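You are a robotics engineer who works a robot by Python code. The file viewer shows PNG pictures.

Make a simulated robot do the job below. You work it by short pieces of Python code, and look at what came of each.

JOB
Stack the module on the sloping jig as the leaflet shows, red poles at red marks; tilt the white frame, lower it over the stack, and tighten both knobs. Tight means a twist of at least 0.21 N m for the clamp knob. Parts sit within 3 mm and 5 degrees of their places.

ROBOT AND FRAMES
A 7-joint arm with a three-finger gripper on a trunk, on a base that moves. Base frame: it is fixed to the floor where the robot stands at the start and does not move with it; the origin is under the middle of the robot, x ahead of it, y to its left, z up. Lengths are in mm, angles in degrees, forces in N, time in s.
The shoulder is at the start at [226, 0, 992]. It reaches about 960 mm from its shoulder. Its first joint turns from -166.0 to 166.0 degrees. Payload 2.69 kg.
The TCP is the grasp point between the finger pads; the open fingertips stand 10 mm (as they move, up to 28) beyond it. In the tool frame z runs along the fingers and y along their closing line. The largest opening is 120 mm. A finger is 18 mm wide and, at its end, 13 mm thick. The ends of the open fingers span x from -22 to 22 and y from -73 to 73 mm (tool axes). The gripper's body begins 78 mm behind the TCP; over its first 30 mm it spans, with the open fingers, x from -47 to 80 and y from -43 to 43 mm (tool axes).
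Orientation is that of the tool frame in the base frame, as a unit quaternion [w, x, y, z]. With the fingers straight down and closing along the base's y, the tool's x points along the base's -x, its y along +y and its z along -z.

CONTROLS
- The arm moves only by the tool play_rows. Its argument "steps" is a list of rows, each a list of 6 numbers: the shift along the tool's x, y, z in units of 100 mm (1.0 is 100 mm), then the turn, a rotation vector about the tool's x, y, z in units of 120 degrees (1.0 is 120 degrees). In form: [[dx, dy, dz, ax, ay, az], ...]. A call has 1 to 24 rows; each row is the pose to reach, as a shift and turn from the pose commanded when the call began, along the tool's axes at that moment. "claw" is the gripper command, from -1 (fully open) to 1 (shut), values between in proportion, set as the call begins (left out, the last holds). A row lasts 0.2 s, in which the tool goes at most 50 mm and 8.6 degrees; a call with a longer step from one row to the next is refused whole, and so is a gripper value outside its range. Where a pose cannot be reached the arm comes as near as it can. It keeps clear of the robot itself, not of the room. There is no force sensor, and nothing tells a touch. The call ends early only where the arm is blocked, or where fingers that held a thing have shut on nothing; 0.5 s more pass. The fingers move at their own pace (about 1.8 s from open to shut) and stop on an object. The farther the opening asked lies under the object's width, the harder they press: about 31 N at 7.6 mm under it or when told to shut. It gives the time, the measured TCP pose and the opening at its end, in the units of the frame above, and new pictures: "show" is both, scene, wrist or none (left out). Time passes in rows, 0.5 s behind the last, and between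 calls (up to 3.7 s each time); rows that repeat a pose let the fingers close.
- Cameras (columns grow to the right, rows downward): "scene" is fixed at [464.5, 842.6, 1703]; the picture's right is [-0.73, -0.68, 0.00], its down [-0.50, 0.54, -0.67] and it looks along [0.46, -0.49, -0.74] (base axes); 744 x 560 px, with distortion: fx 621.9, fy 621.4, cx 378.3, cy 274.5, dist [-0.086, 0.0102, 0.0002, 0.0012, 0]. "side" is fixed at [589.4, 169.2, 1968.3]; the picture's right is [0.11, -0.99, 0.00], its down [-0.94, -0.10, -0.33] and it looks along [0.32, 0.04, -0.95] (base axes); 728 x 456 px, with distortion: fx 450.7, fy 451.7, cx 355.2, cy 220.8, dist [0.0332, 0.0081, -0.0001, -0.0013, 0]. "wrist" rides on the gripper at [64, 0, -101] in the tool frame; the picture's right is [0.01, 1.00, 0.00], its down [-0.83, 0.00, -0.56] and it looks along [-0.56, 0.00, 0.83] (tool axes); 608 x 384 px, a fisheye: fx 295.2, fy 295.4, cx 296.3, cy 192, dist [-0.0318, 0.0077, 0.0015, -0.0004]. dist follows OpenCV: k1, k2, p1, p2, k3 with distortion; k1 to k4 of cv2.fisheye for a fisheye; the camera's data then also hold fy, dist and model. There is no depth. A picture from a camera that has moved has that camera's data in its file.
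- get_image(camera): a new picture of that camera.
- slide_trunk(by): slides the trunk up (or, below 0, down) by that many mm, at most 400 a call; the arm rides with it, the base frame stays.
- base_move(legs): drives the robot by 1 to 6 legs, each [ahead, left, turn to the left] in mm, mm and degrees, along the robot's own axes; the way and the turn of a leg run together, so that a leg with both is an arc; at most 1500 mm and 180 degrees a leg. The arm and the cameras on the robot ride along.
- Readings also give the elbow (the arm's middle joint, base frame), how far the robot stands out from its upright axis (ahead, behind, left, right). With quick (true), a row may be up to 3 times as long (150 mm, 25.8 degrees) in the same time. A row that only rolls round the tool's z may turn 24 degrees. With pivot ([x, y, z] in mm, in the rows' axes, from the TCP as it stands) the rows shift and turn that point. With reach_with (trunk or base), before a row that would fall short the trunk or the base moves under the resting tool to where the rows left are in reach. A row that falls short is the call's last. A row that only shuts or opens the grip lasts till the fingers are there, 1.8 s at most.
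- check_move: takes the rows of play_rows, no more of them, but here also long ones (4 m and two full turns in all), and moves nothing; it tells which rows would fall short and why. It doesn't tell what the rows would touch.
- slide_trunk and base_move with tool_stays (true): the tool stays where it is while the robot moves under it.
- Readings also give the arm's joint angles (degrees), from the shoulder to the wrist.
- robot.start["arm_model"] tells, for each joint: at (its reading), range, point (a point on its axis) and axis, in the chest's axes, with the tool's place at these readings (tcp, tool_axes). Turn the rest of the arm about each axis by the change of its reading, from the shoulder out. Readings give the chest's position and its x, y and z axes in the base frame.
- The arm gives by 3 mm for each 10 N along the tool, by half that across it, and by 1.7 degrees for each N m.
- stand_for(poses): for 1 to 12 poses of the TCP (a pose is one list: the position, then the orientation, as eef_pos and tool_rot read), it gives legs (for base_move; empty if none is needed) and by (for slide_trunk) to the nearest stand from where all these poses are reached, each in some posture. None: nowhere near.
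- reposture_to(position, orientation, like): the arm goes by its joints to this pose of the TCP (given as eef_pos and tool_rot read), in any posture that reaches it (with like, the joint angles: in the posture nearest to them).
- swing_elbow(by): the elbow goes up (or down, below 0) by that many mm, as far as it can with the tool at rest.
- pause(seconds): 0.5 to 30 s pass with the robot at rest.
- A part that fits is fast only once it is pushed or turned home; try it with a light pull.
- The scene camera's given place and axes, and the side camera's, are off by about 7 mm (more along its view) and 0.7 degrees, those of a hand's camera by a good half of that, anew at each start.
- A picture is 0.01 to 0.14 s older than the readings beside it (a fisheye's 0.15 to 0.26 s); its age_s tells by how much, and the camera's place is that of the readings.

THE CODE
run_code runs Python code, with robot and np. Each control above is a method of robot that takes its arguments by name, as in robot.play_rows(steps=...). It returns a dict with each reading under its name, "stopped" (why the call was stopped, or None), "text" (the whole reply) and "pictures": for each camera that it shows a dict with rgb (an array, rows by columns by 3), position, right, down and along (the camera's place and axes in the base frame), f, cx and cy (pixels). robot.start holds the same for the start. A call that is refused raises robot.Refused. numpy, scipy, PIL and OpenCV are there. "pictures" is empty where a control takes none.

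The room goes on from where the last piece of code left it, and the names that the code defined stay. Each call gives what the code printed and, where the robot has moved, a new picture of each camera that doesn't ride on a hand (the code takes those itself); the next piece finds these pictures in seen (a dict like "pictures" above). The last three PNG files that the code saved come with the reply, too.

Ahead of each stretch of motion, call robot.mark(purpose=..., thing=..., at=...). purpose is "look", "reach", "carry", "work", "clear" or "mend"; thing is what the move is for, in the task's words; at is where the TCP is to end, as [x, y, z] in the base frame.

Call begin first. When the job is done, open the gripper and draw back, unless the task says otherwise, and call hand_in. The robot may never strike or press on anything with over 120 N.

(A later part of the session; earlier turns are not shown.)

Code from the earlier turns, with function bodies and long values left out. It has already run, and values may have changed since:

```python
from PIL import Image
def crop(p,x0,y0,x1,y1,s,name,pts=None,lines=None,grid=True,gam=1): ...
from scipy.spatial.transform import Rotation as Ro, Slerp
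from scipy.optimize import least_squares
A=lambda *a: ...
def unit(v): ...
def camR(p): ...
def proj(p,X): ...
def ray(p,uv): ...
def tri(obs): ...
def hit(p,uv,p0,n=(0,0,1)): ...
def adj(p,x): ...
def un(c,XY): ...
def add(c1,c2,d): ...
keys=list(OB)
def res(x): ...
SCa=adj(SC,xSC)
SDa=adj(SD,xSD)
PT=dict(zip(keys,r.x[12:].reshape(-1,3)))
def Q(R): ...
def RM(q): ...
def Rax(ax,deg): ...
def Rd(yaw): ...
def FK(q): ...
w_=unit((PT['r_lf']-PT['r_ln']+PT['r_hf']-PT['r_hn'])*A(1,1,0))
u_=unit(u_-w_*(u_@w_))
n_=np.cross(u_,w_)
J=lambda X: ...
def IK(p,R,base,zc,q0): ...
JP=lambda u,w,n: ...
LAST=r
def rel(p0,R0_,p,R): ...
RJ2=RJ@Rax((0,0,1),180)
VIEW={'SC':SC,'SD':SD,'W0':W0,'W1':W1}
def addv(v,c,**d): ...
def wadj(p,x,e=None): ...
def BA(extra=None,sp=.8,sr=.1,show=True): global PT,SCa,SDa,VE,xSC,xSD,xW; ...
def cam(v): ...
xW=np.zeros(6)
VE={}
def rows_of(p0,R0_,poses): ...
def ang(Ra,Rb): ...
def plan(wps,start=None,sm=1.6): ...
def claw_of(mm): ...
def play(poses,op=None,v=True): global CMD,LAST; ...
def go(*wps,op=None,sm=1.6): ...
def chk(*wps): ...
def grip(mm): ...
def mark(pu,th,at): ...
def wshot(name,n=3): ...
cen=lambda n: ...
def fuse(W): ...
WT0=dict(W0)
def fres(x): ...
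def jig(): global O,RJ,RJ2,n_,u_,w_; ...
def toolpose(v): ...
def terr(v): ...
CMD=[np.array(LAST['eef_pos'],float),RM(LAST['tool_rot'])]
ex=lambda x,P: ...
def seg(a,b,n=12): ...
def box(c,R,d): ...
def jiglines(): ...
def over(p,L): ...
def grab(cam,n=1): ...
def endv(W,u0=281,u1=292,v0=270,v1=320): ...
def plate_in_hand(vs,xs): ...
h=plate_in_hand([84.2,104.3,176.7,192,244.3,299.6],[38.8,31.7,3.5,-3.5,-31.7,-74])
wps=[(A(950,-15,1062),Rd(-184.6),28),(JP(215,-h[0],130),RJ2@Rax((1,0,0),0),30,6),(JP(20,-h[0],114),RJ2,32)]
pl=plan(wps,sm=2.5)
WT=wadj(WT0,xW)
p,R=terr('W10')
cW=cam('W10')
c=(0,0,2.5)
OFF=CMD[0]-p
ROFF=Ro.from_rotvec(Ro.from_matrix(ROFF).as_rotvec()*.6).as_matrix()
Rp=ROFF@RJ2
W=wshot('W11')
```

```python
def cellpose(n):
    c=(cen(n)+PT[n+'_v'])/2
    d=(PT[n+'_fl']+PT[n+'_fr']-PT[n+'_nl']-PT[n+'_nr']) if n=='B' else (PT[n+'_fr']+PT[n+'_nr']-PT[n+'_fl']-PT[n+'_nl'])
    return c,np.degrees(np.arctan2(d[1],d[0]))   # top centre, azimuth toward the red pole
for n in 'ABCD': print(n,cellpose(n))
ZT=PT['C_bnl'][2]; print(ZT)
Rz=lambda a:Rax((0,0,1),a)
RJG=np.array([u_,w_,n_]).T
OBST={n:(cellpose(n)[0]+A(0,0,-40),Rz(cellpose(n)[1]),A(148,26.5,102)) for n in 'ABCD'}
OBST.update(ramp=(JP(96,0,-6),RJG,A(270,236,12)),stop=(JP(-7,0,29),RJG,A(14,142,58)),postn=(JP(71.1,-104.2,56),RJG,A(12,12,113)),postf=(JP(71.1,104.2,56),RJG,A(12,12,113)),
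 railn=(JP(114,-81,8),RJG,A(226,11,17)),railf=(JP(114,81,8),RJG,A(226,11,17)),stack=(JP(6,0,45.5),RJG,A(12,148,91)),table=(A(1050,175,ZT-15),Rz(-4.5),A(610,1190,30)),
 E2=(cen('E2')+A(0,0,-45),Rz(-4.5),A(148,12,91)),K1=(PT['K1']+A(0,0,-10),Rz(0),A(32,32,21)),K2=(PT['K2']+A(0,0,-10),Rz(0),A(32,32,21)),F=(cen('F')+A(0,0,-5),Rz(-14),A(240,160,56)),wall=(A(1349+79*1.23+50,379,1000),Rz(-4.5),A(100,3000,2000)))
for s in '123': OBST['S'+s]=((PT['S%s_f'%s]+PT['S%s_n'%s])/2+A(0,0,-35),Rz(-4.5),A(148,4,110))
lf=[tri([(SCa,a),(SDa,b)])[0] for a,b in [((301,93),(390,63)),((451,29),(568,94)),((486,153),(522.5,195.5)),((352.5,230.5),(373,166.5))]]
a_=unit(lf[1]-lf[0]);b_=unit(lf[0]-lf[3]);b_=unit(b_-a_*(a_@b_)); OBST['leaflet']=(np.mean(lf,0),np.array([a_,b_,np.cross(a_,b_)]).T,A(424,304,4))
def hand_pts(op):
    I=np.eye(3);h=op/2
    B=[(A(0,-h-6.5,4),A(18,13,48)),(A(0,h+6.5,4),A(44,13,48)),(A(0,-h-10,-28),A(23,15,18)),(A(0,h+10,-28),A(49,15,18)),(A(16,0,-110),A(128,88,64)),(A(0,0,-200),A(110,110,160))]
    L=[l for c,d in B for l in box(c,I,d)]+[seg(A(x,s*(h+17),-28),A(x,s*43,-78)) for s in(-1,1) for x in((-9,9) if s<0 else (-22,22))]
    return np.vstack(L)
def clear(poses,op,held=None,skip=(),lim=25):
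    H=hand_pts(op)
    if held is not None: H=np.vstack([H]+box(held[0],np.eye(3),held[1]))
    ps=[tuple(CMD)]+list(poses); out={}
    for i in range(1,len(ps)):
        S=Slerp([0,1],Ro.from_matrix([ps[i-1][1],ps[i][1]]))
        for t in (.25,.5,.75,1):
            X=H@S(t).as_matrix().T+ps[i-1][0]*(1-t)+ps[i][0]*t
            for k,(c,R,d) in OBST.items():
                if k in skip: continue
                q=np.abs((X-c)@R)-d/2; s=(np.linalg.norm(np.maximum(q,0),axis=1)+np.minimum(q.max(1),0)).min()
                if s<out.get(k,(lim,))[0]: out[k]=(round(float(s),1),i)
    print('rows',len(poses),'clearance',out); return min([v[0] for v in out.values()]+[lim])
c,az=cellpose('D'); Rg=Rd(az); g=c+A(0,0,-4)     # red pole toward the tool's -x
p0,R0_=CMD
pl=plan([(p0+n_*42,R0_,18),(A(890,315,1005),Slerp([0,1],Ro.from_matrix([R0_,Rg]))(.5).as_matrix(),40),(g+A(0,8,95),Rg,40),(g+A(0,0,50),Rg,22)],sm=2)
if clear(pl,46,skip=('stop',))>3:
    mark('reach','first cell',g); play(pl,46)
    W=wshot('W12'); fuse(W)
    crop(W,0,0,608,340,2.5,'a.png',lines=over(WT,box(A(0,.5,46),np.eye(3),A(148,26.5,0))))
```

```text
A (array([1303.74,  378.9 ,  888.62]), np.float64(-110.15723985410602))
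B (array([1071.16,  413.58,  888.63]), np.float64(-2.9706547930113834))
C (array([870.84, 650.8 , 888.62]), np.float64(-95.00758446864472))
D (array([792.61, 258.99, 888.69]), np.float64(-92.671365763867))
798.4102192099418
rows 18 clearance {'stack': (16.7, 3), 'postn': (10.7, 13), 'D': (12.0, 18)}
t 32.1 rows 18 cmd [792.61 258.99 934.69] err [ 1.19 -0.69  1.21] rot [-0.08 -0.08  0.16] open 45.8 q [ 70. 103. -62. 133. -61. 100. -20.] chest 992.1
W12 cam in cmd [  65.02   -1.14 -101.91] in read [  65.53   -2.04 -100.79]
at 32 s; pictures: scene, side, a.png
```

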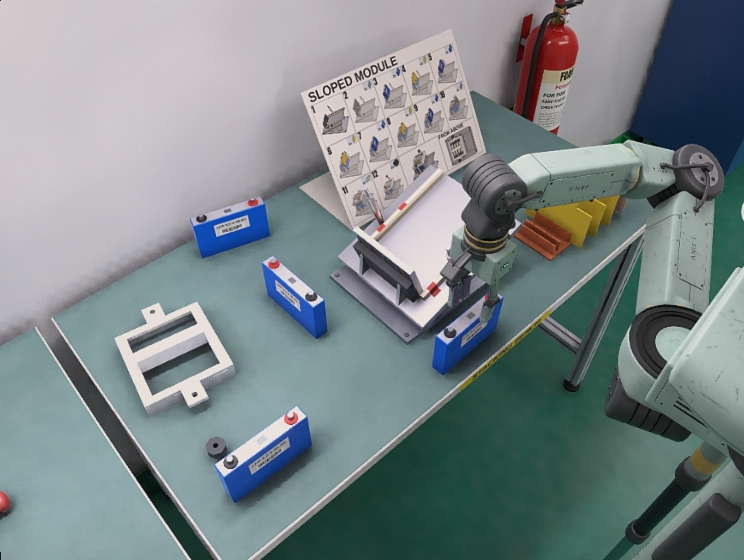

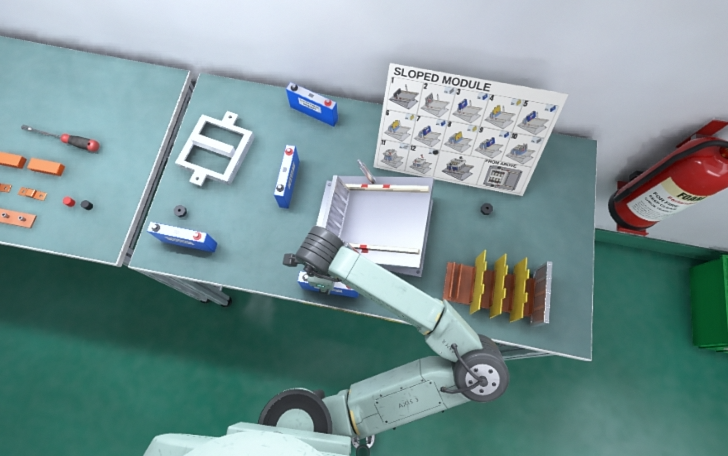

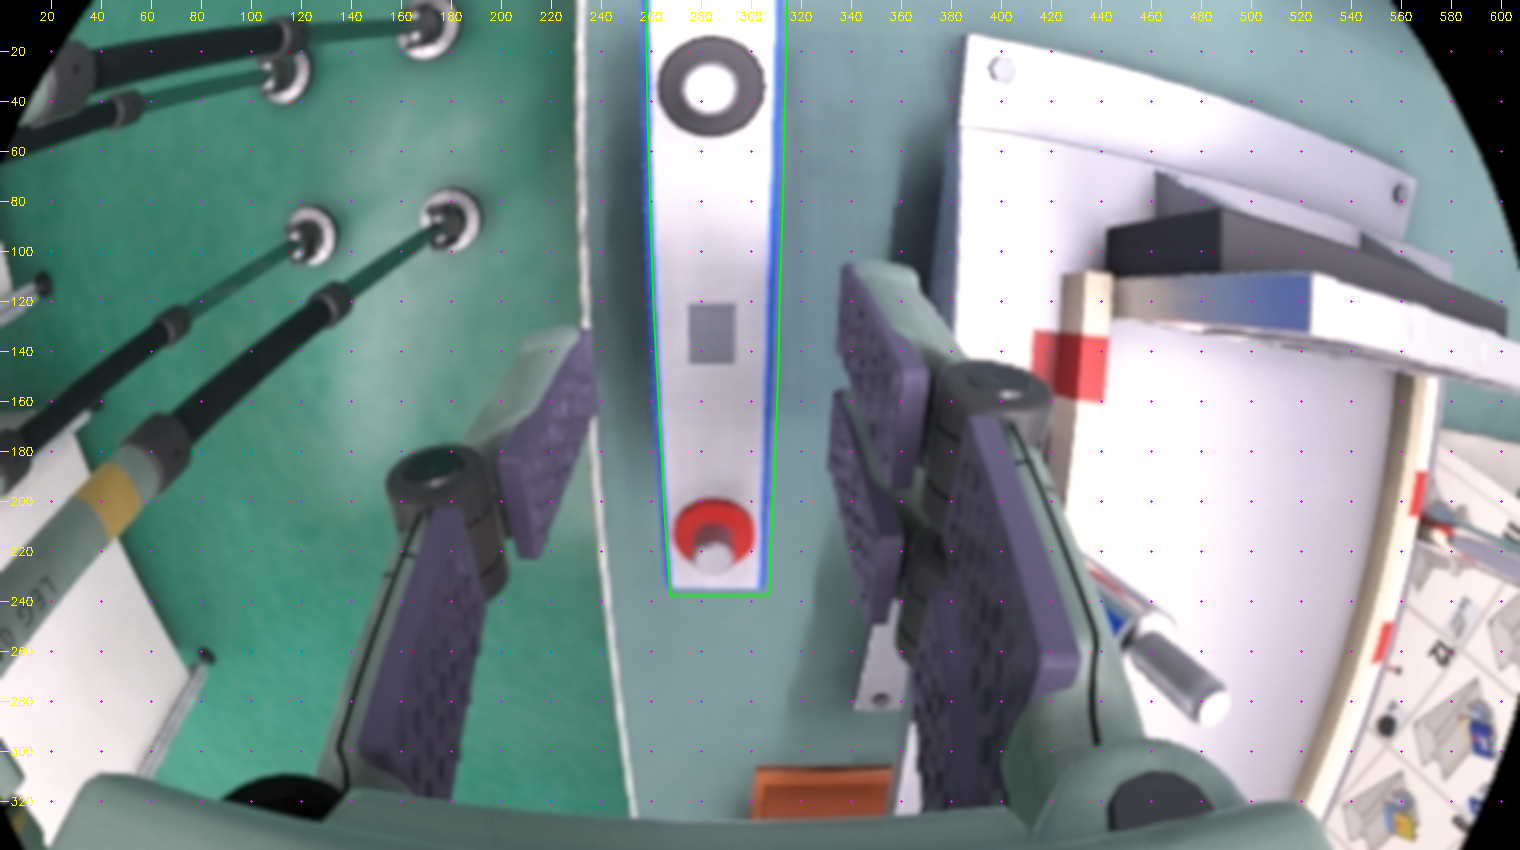

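```python
addv('W12',(0,0,2.5),D_v=(712,333),D_nr=(666,591),D_fr=(768,591),b_ln=(1001,69),b_lf=(1401,193),b_hn=(880,699),pn_t=(1213,706),m2=(1419,493),m4=(1383,642),s_no=(1222,207),r_ln=(959,126))
BA(ex,sp=.9,sr=.25); jig(); WT=wadj(WT0,xW); p,R=terr('W12')
print('cell in tool',R.T@(cellpose('D')[0]-p),'post',J(PT['pn_t']),J(PT['pf_t']))
for a in [(1313,273),(1311,332),(1113,318)]: print('E1',J(hit(cam('W12'),un((0,0,2.5),a),JP(0,-74,0),w_)))
z=(R.T@(cellpose('D')[0]-p))[2]
for a in [(712,304),(712,364),(688,333),(736,333),(710,36),(710,137),(713,498),(716,591),(641,20),(786,20)]: print('cell',hit(WT,un((0,0,2.5),a),z))
g=CMD[0]+CMD[1]@(R.T@(cellpose('D')[0]-p)-A(0,.5,-5))
go((g,Rg,14))
grip(0)
Wa=wshot('W13')
mark('carry','first cell',JP(50,0,85))
go((g+A(0,0,20),Rg,8),sm=2)
Wb=wshot('W14')
Image.fromarray(np.hstack([crop(x,210,0,360,320,3.5,None) for x in (Wa,Wb)])).save('a.png')
```

```text
SC [-2.17  6.17  8.03 -0.23  0.4   0.06] SD [-6.72 -2.36 -4.01  0.08  0.    0.42] 
W [ 4.69  3.55  3.03  0.2   0.27 -0.07] +- [0.29 0.38 0.57 0.1  0.1  0.1 ] pt sd [1.1  0.96 1.16]
SC rms 0.21 worst pn_t [-0.01 -0.87] 
SD rms 0.21 worst C_bnl [-1.03 -0.49] 
W1 rms 0.28 worst F_nl [-0.75 -0.05] [-0.21 -0.13  0.71 -0.01 -0.06  0.01]
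W0 rms 0.22 worst D_nl [-0.43  0.45] [ 0.65 -0.25  0.09  0.02  0.08  0.04]
W2 rms 0.21 worst r_ln [-0.24  0.67] [-0.51  1.07 -0.29 -0.06  0.06  0.06]
W3 rms 0.19 worst D_fr [-0.91  0.08] [-0.54  1.04  0.63  0.21  0.19  0.53]
W4 rms 0.12 worst S3_n [-0.2  -0.06] [ 0.16 -0.09 -0.14 -0.16 -0.03 -0.14]
W5 rms 0.25 worst t1b [ 0.14 -0.83] [-0.26 -0.71 -0.07 -0.18 -0.13 -0.2 ]
W10 rms 0.22 worst E2_fr [-0.03 -0.75] [ 1.03 -0.42 -1.03 -0.15 -0.18 -0.09]
W12 rms 0.31 worst D_fr [-1.    0.26] [ 0.01 -0.22 -0.02  0.08 -0.13 -0.04]
O [975.29 253.57 846.33] yaw -4.447499630545582 slope 21.2489797273931
W12 tool-cmd [ 0.25 -0.1   0.69] [ 0.02 -0.21  0.08]
cell in tool [ 0.09 -0.36 46.78] post [  71.94 -103.5   113.82] [ 71.35 103.63 114.03]
E1 [  1.69 -74.    91.96]
E1 [ 12.66 -74.    92.01]
E1 [ 12.06 -74.    11.86]
cell [ 6.76 -0.32 46.78]
cell [-7.24 -0.45 46.78]
cell [ 0.12 -5.52 46.78]
cell [ 0.12  4.76 46.78]
cell [63.15 -0.49 46.78]
cell [42.46 -0.51 46.78]
cell [-42.81  -0.67  46.78]
cell [-73.17  -0.35  46.78]
cell [ 66.88 -13.61  46.78]
cell [66.61 13.85 46.78]
t 33.6 rows 6 cmd [791.76 259.13 882.91] err [ 0.54  0.47 -0.91] rot [-0.08 -0.08  0.16] open 45.8 q [ 71. 100. -70. 137. -68.  96. -19.] chest 991.7
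t 34.6 rows 1 cmd [791.76 259.13 882.91] err [ 0.84  0.57 -0.71] rot [-0.08 -0.08  0.16] open 27.2 q [ 71. 100. -70. 137. -68.  96. -19.] chest 991.7
W13 cam in cmd [ 65.53  -0.21 -98.79] in read [ 64.79  -0.7  -99.59]
t 35.9 rows 5 cmd [791.76 259.13 902.91] err [ 0.74  0.27 -0.51] rot [-0.08 -0.08  0.08] open 27.2 q [ 71. 101. -67. 136. -65.  98. -19.] chest 991.7
W14 cam in cmd [ 66.43  -0.35 -99.79] in read [  65.98   -0.85 -100.39]
at 36 s; pictures: scene, side, a.png
```

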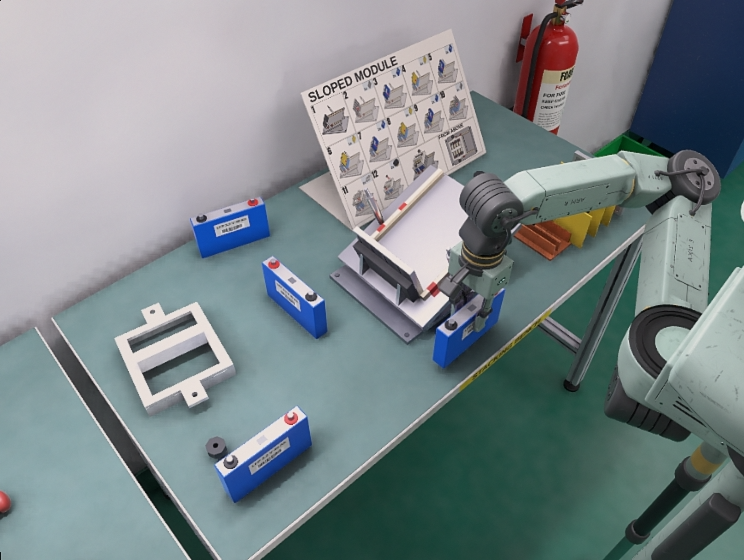

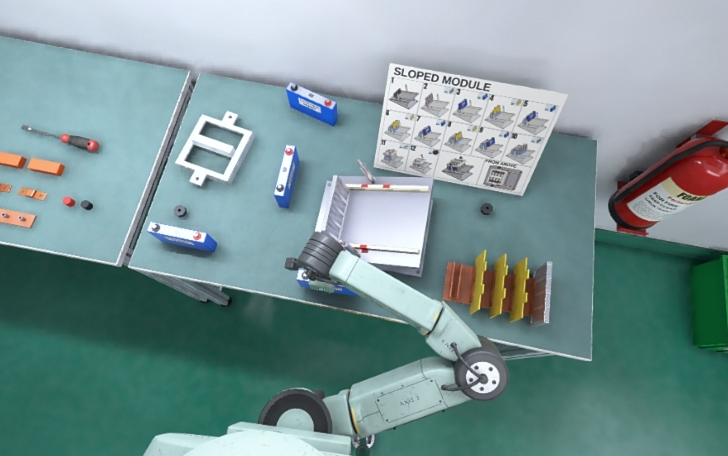

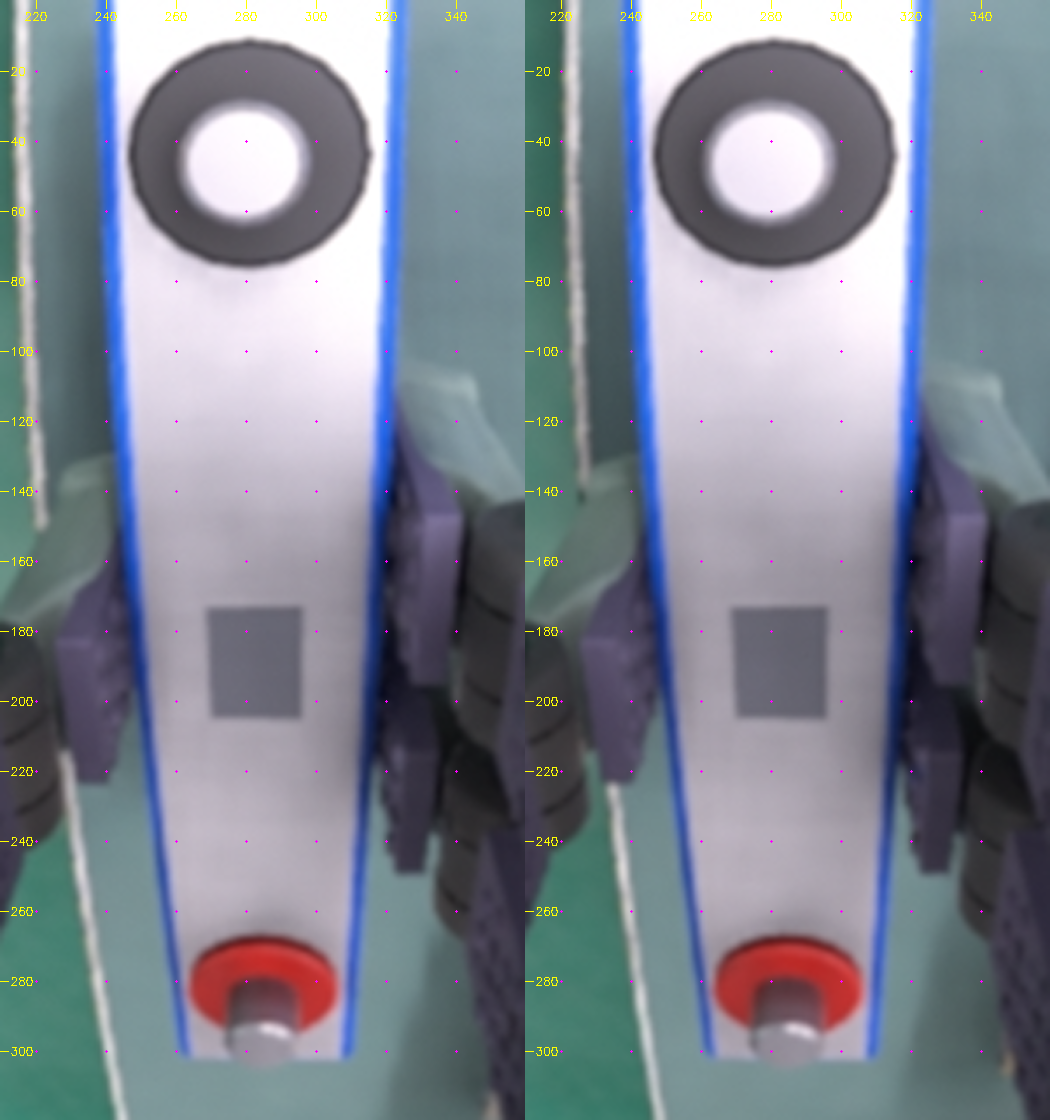

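```python
def cell_in_hand(vs,xs=(63,42,7,-7,-42,-74)): return plate_in_hand(vs,xs)
h=cell_in_hand([10.5,76,173,204.8,266.8,302.5])
TH=18
def Rtilt(th): return RJ2@Rax((1,0,0),th)
print('top leans up-slope by',-Rtilt(TH)[:,2]@u_)
def cell_target(uf,h,th=TH,t=27):
    R=Rtilt(th); return JP(uf+t+.8,0,.3)-R@A(h[0],.5+t/2,h[1]+91),R
tp,Rt=cell_target(12.3,h); print(J(tp))
p0,R0_=CMD; S=Slerp([0,1],Ro.from_matrix([R0_,Rt]))
pl=plan([(A(795,245,985),S(.06).as_matrix(),25),(A(865,150,1040),S(.55).as_matrix(),30),(tp+u_*60+n_*38,S(.97).as_matrix(),30),(tp+u_*7+n_*23,Rt,22)],sm=2.5)
if clear(pl,27,(A(0,0,40.5),A(148,27,91)),skip=('D',),lim=30)>4:
    play(pl)
    W=wshot('W15'); fuse(W)
    crop(W,0,0,608,340,2.5,'a.png',lines=over(cam('W15'),jiglines()),gam=1.3)
```

```text
x,z [-0.09 -8.14  0.  ] [ 0.37  0.01 -0.22 -0.44 -1.17  1.94]
top leans up-slope by 0.3090169943749475
[52.39  0.09 83.43]
rows 19 clearance {'postn': (-4.2, 9), 'table': (19.8, 1), 'railn': (3.8, 19), 'railf': (3.5, 19), 'postf': (23.7, 17), 'ramp': (19.8, 19), 'stack': (8.0, 19), 'stop': (20.0, 19)}
at 36 s; pictures: none, as the robot has not moved
```

```python
def cell_in_hand(v):  # ring far edge, ring near edge, vent, vent, other ring's foot, end
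    X=np.array([[63.2,.5,-2.5],[42.8,.5,-2.5],[7,.5,-.5],[-7,.5,-.5],[-42.8,.5,0],[-73.3,.5,0]])
    r=least_squares(lambda x:proj(WT,X+A(x[0],0,x[1]))[:,1]-v,[0,0.]); print('x,z',r.x,r.fun); return r.x
h=cell_in_hand([10.5,76,173,204.8,266.8,302.5])
print([hit(WT,uv,h[1]) for uv in [(236.9,20),(325.9,20),(261,300),(310.5,300)]])
tp,Rt=cell_target(12.5,h); print(J(tp))
pl=plan([(A(790,235,995),S(.05).as_matrix(),25),(A(845,125,1058),S(.5).as_matrix(),30),(tp+u_*85+n_*42,S(.97).as_matrix(),30),(tp+u_*7+n_*24,Rt,24)],sm=2.5)
if clear(pl,27,(A(0,0,39),A(148,27,91)),skip=('D',),lim=30)>4:
    play(pl)
    W=wshot('W15'); fuse(W)
    crop(W,0,0,608,340,2.5,'a.png',lines=over(cam('W15'),jiglines()),gam=1.3)
```

```text
x,z [-0.35 -7.56] [ 0.37 -0.51  0.28 -0.03 -0.59  0.62]
[array([ 60.6 , -12.64,  -7.56]), array([60.21, 14.23, -7.56]), array([-71.17, -12.59,  -7.56]), array([-70.64,  13.87,  -7.56])]
[52.77  0.35 83.99]
rows 20 clearance {'postn': (-4.9, 9), 'table': (21.3, 1), 'railn': (6.6, 20), 'railf': (6.4, 20), 'postf': (23.4, 18), 'ramp': (22.8, 20), 'stack': (8.8, 20), 'stop': (20.8, 20)}
at 36 s; pictures: none, as the robot has not moved
```

```python
pl=plan([(A(788,205,995),S(.02).as_matrix(),25),(A(825,115,1056),S(.33).as_matrix(),30),(A(900,105,1058),S(.75).as_matrix(),30),(tp+u_*75+n_*40,S(.98).as_matrix(),30),(tp+u_*7+n_*24,Rt,24)],sm=2.5)
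if clear(pl,27,(A(0,0,38),A(148,27,91)),skip=('D',),lim=30)>4:
    play(pl)
    W=wshot('W15'); fuse(W)
    crop(W,0,0,608,340,2.5,'a.png',lines=over(cam('W15'),jiglines()),gam=1.3)
```

```text
rows 23 clearance {'postn': (11.8, 9), 'table': (22.1, 1), 'railn': (7.5, 23), 'railf': (7.3, 23), 'postf': (23.4, 21), 'ramp': (23.7, 23), 'stack': (9.1, 23), 'stop': (21.1, 23)}
t 41.0 rows 23 cmd [974.35 237.02 968.63] err [ 0.05  1.38 -0.33] rot [-0.3   0.24  0.2 ] open 27.2 q [ 54. 114. -80.  96. -67.  99.  50.] chest 992.1
W15 cam in cmd [ 63.88  -2.8  -99.89] in read [  63.6    -0.62 -100.37]
at 41 s; pictures: scene, side, a.png
```

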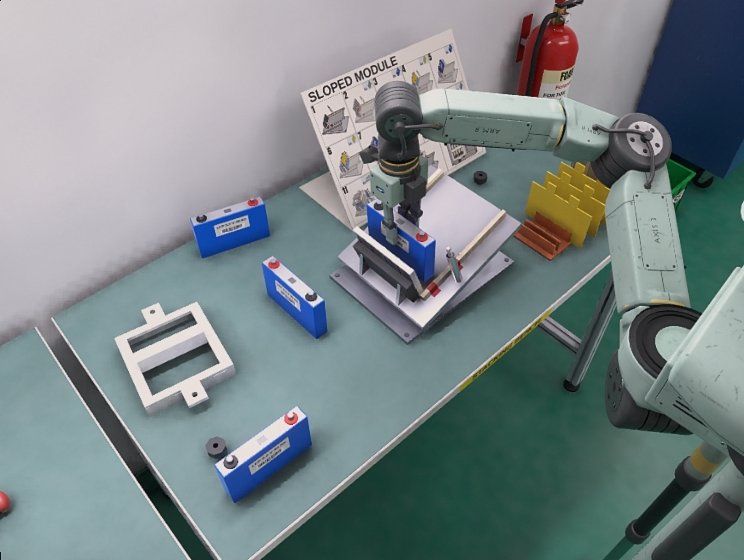

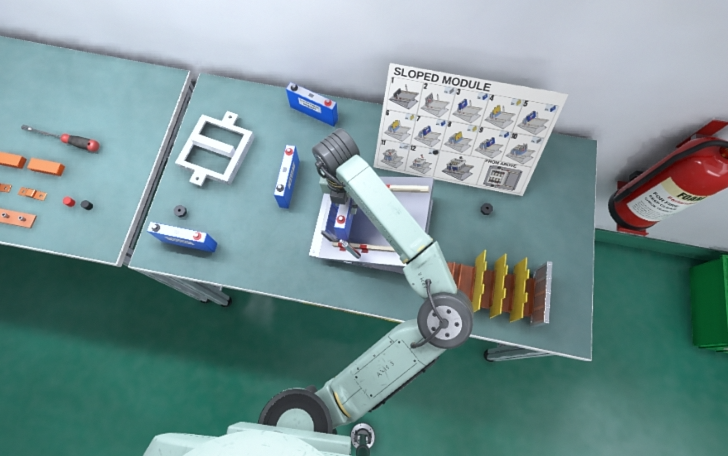

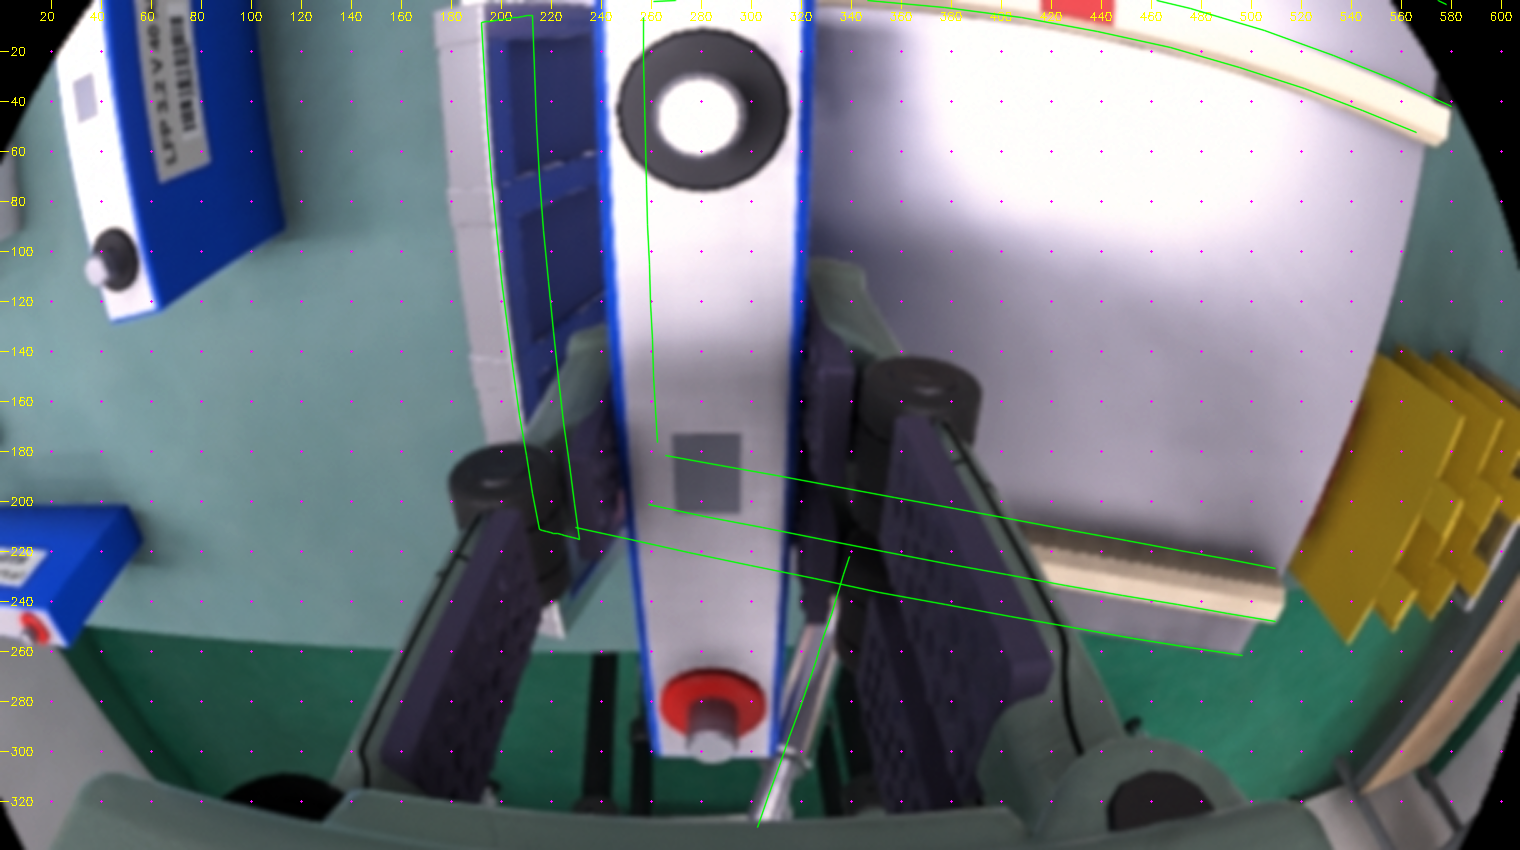

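```python
def loc(v,c,pts,lines=()):
    X=np.array([PT[k] if isinstance(k,str) else JP(*k) for k,a in pts]);U=np.array([un(c,a) for k,a in pts])
    def f(e):
        C=wadj(VIEW[v],xW,e); return np.r_[(proj(C,X)-U).ravel()/.5,e/A(1,1,1,.25,.25,.25)]
    r=least_squares(f,np.zeros(6),loss='soft_l1',f_scale=1.5); VE[v]=r.x; print('res',(r.fun[:-6]*.5).round(1).tolist())
    p,R=terr(v); print('tool in jig',J(p)); return p,R
def offs(p,R,k=.6): return CMD[0]-p,Ro.from_rotvec(Ro.from_matrix(CMD[1]@R.T).as_rotvec()*k).as_matrix()
p,R=loc('W15',(0,0,2.5),[('B_v',(86,98)),('B_nl',(109,324)),('B_nr',(161,310)),('B_bnr',(285,229)),('r_hn',(1240,654)),('C_nr',(71,647)),('S1_n',(1349,645)),((.5,74,91),(434,13)),((12.5,74,91),(475,7)),((12.5,-74,91),(566,640))])
for a in [(434,13),(475,7),(566,640),(504,360)]: print('E1',J(hit(cam('W15'),un((0,0,2.5),a),JP(0,0,91),n_)))
OFF,ROFF=offs(p,R); print(OFF)
```

```text
res [-0.0, 0.1, 0.9, 0.7, -0.5, 1.3, 0.8, -0.1, -0.3, 0.7, 0.0, 0.4, -0.3, 0.1, -0.8, -0.2, 3.3, -1.9, -0.3, -1.2]
W15 tool-cmd [ 1.45  0.51 -0.36] [-0.22  0.26 -0.08]
tool in jig [ 59.06   1.76 107.88]
E1 [ 1.01 73.82 91.  ]
E1 [10.64 73.37 91.  ]
E1 [ 12.54 -75.12  91.  ]
E1 [ 9.65  3.16 91.  ]
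[-1.45 -0.51  0.36]
at 41 s; pictures: none, as the robot has not moved
```

```python
Rp=ROFF@Rt
go((tp+OFF+u_*2.5+n_*12,Rp,8),(tp+OFF+u_*.5,Rp,6))
print(J(LAST['eef_pos']))
mark('clear','first cell',tp+n_*50)
grip(35)
Wa=wshot('W16')
go((CMD[0]+n_*44,Rp,8),sm=1.6)
W=wshot('W17'); fuse(W)
crop(Wa,130,0,480,330,2.5,'a.png',gam=1.2)
def toplines(u0,u1,n=91,w=74): return [seg(JP(u,-w,n),JP(u,w,n)) for u in(u0,u1)]+[seg(JP(u0,s*w,n),JP(u1,s*w,n)) for s in(-1,1)]
crop(W,0,0,608,340,2.5,'b.png',lines=over(cam('W17'),jiglines()[5:]+toplines(12.5,39.5)+[seg(JP(39.5,-74,0),JP(39.5,74,0))]),gam=1.2)
```

```text
t 42.5 rows 6 cmd [972.69 233.88 944.27] err [ 0.31  1.62 -0.47] rot [ 0.24  0.02 -0.07] open 27.2 q [ 55. 113. -81.  99. -68.  97.  50.] chest 992.2
[52.28 -0.88 84.25]
t 43.1 rows 1 cmd [972.69 233.88 944.27] err [0.01 0.52 0.63] rot [ 0.24  0.02 -0.07] open 35.3 q [ 55. 112. -81.  99. -68.  97.  50.] chest 992.2
W16 cam in cmd [ 63.61  -1.61 -99.5 ] in read [ 63.57  -1.62 -98.88]
t 45.2 rows 8 cmd [973.93 249.78 985.28] err [-0.23  1.52  0.62] rot [ 0.24  0.02 -0.07] open 34.7 q [ 53. 116. -78.  95. -65. 100.  51.] chest 992.2
W17 cam in cmd [  62.79   -1.36 -101.19] in read [  63.07   -0.39 -100.52]
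at 45 s; pictures: scene, side, a.png, b.png
```

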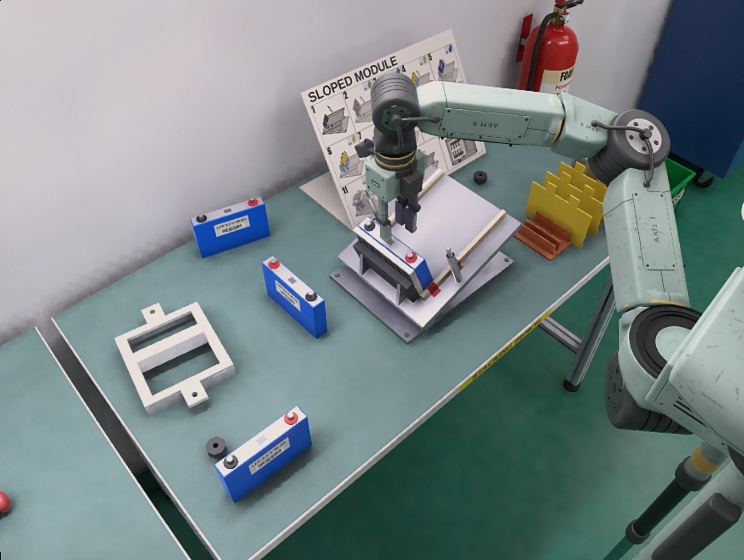

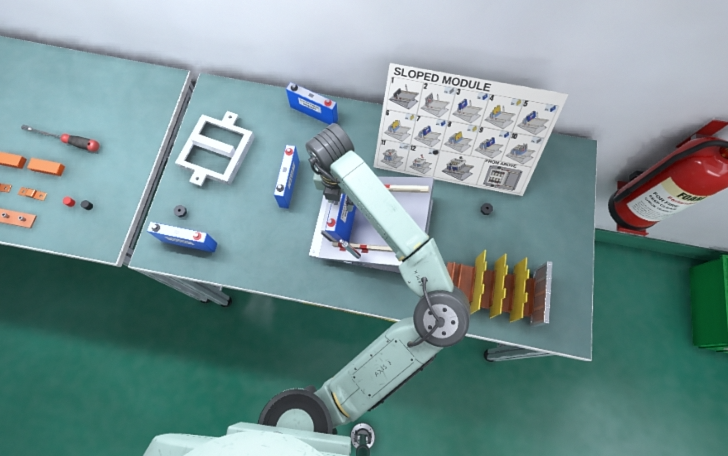

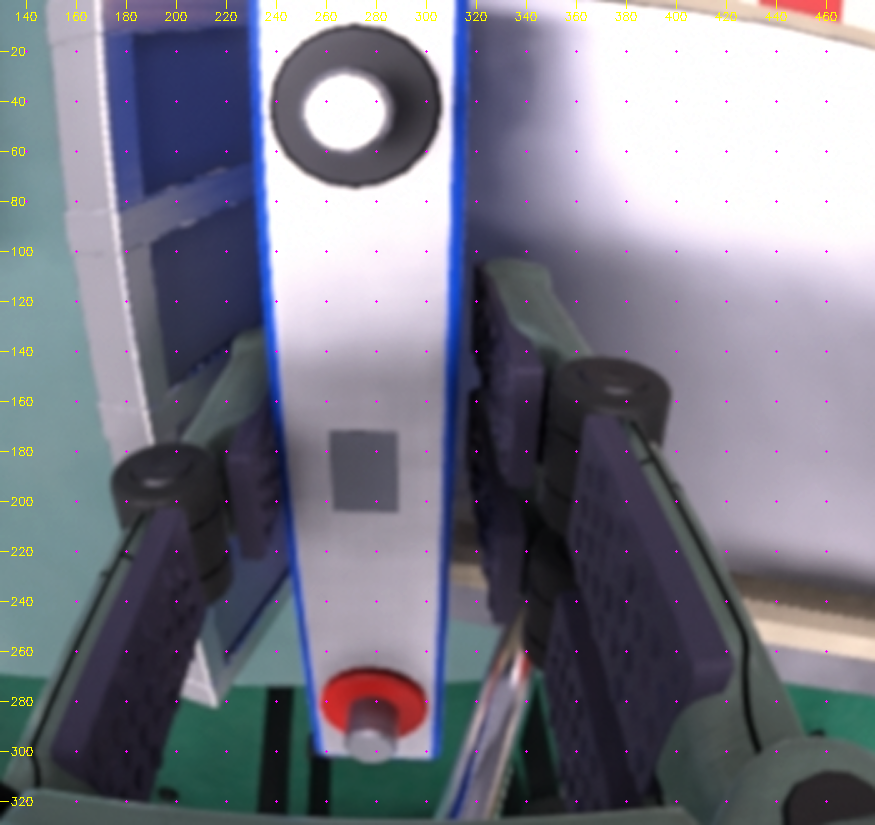

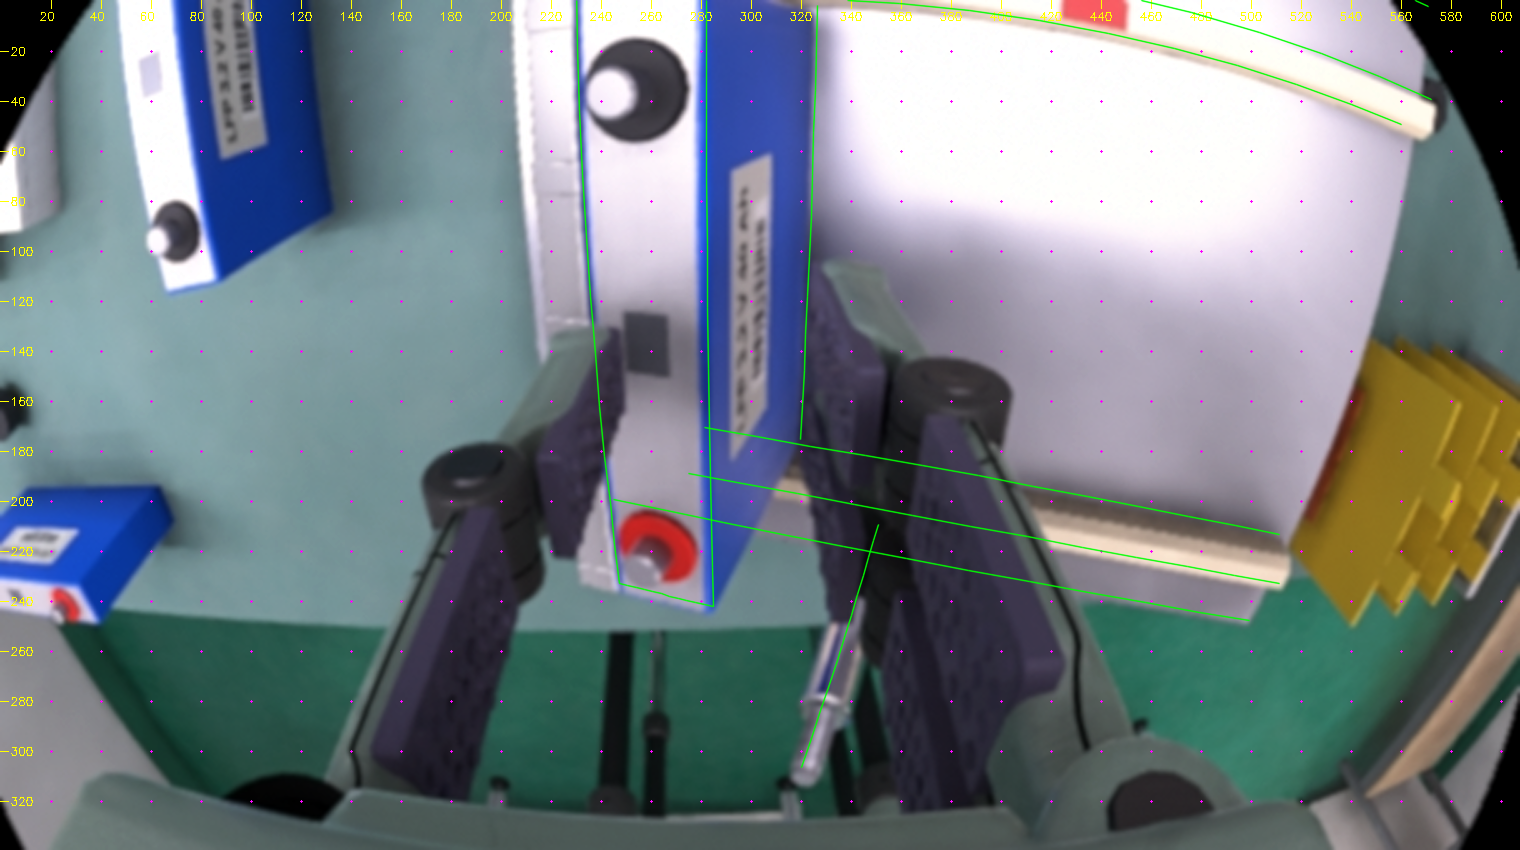

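```python
del OBST['D']
def setstack(uf): OBST['stack']=(JP(uf/2,0,45.5),RJG,A(uf,148,91))
setstack(39.5)
def spos(s): return (PT['S%s_f'%s]+PT['S%s_n'%s])/2
Rg=Rd(-184.5); g=spos(1); print(g)
pl=plan([(A(935,70,1005),Rg,42),(g+A(8,15,88),Rg,42),(g+A(0,0,56),Rg,20)],sm=2)
if clear(pl,24)>4:
    mark('reach','first spacer',g); play(pl,22)
    W=wshot('W18'); fuse(W)
    sp=lambda z:box(A(0,.5,z),np.eye(3),A(148,3,0))+box(A(28,.5,z-20),np.eye(3),A(22,3,0))+box(A(-28,.5,z-20),np.eye(3),A(22,3,0))
    crop(W,180,0,400,250,4,'a.png',lines=over(WT,sp(56)))
```

```text
[ 840.84 -107.26  892.94]
rows 13 clearance {'stack': (12.4, 1), 'S1': (12.8, 13), 'S2': (24.4, 13)}
t 48.0 rows 13 cmd [ 840.84 -107.26  948.94] err [-0.94  0.56 -2.04] rot [-0.22  0.12  0.14] open 21.6 q [ 95. 106. -76.  93. -74. 102.   6.] chest 994.7
W18 cam in cmd [  63.41   -1.84 -100.26] in read [  64.21   -0.78 -102.42]
at 48 s; pictures: scene, side, a.png
```

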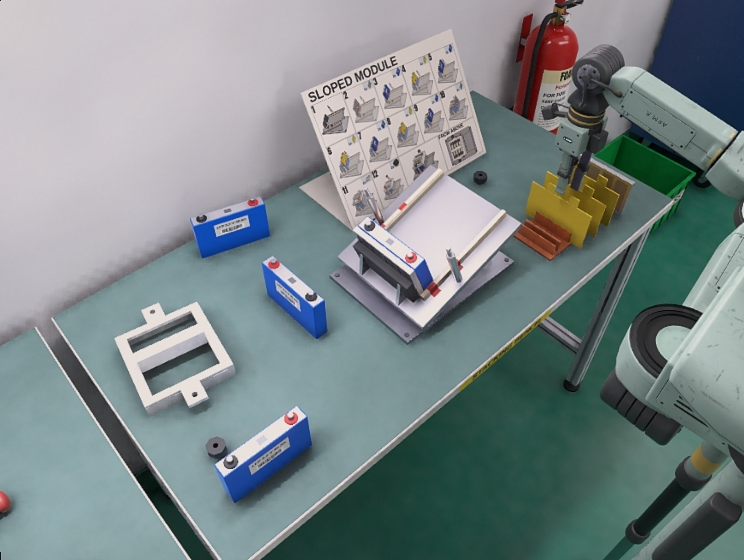

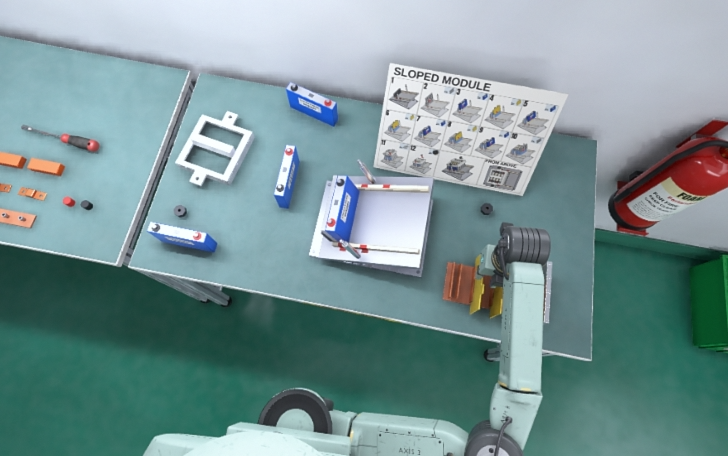

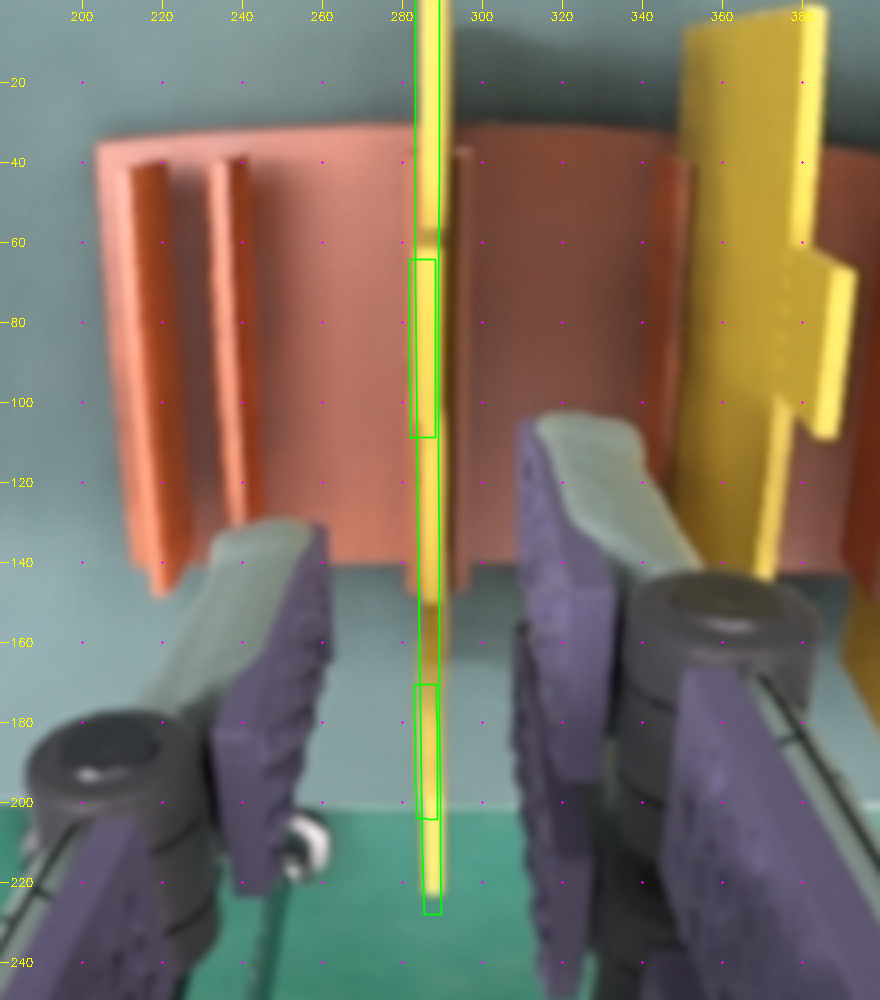

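```python
def sp_in_hand(v):
    X=np.array([[39,.8,0],[39,.8,-20],[-17,.8,0],[-17,.8,-20],[-73.5,.8,0]]); m=[i for i in range(5) if v[i] is not None]
    r=least_squares(lambda x:proj(WT,X[m]+A(x[0],0,x[1]))[:,1]-A(*[v[i] for i in m]),[0,0.]); print('x,z',r.x,r.fun); return r.x
h=sp_in_hand([56.8,61.5,150.3,169,223.3]); print([np.linalg.norm(PT['S%d_f'%s]-PT['S%d_n'%s]) for s in(1,2,3)])
g=CMD[0]+Rg@A(h[0],.4,56.5)
go((g,Rg,16))
grip(0)
W=wshot('W19'); crop(W,200,0,380,320,4,'a.png')
```

```text
x,z [ 0.84 58.28] [-0.03  0.42  0.64 -1.93  1.26]
[np.float64(147.09957752079046), np.float64(147.37421840112566), np.float64(146.90415568074852)]
t 49.6 rows 6 cmd [ 841.65 -107.72  892.44] err [ 1.45  1.02 -0.24] rot [-0.22  0.24  0.14] open 21.6 q [ 96. 102. -81.  97. -78.  98.   7.] chest 994.7
t 50.5 rows 1 cmd [ 841.65 -107.72  892.44] err [ 1.45  0.92 -0.44] rot [-0.22  0.24  0.14] open 3.4 q [ 96. 102. -81.  97. -78.  98.   7.] chest 994.7
W19 cam in cmd [ 64.3   -3.18 -98.16] in read [ 62.55  -1.58 -98.85]
at 51 s; pictures: scene, side, a.png
```

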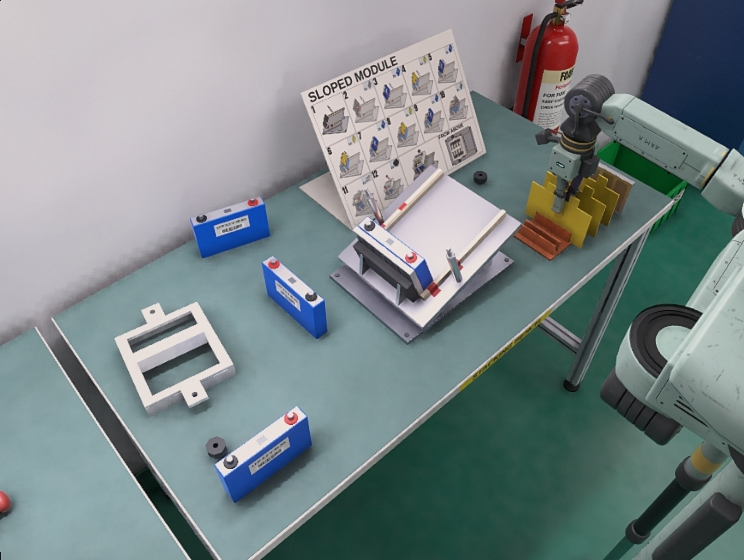

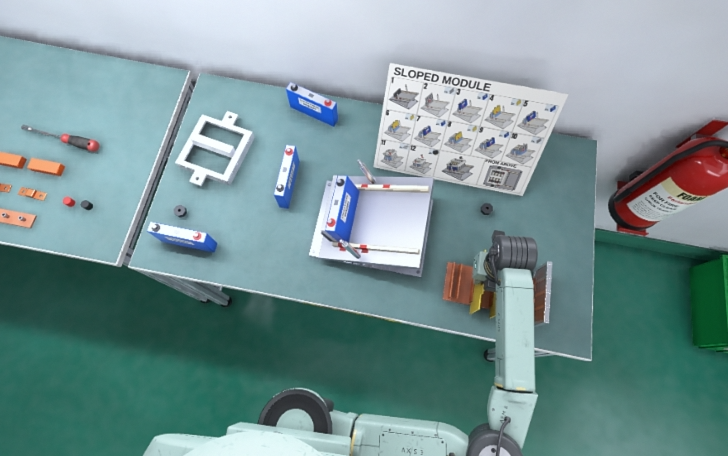

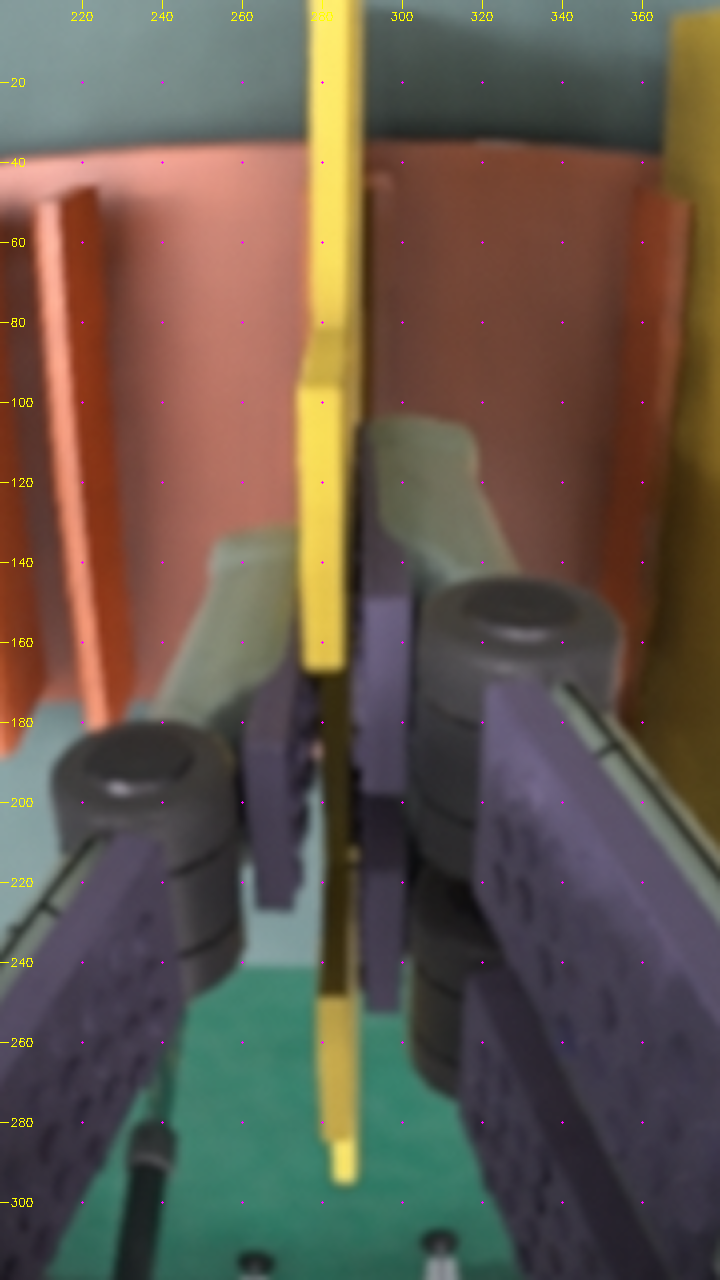

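```python
def sp_in_hand(v):  # tab top edges (4), tab foot, end
    def f(x): return proj(WT,np.array([[28+x[3],.8,-x[2]],[28-x[3],.8,-x[2]],[-28+x[3],.8,-x[2]],[-28-x[3],.8,-x[2]],[28+x[3],.8,0],[-73.7,.8,0]])+A(x[0],0,x[1]))[:,1]-v
    r=least_squares(f,[0,0.,20,11]); print('x,z,tab',r.x,r.fun); return r.x
h=sp_in_hand([95.8,167,248.5,284.8,81.5,295.7])
def part_target(uf,h,t,H,th=TH):
    R=Rtilt(th); return JP(uf+t+.8,0,.3)-R@A(h[0],.5+t/2,h[1]+H),R
tp,Rt=part_target(39.5,h,3.2,89.5); print(J(tp))
p0,R0_=CMD
wps=[(p0+A(0,0,42),R0_,14),(p0+A(15,12,100),R0_,28),(A(925,-20,1058),R0_,32),(tp+u_*140+n_*42,Rt,32),(tp+u_*7+n_*24,Rt,28)]
chk(*wps); pl=plan(wps,sm=2.5)
if clear(pl,3,(A(0,0,45),A(148,3,90)),skip=('S1',),lim=30)>3:
    mark('carry','first spacer',tp); play(pl)
    W=wshot('W20'); fuse(W)
    crop(W,0,0,608,340,2.5,'a.png',lines=over(cam('W20'),jiglines()[5:]+toplines(12.5,39.5)),gam=1.3)
```

```text
x,z,tab [-0.05 -2.42 19.69 11.  ] [ 0.27 -0.1  -0.22  0.18 -0.2   0.08]
[68.41  0.05 83.77]
every row is in reach
rows 21 clearance {'table': (4.8, 1), 'S2': (28.7, 1), 'railn': (4.9, 21), 'ramp': (21.1, 21), 'railf': (4.8, 21), 'postn': (24.4, 19), 'postf': (23.9, 19), 'stack': (6.7, 21)}
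t 55.0 rows 21 cmd [972.92 222.43 974.1 ] err [-2.02  0.07 -1.2 ] rot [ 0.03 -0.13 -0.02] open 3.4 q [ 56. 114. -79.  96. -67. 100.  48.] chest 992.2
W20 cam in cmd [ 61.49  -1.86 -98.76] in read [ 63.72  -1.99 -99.83]
at 55 s; pictures: scene, side, a.png
```

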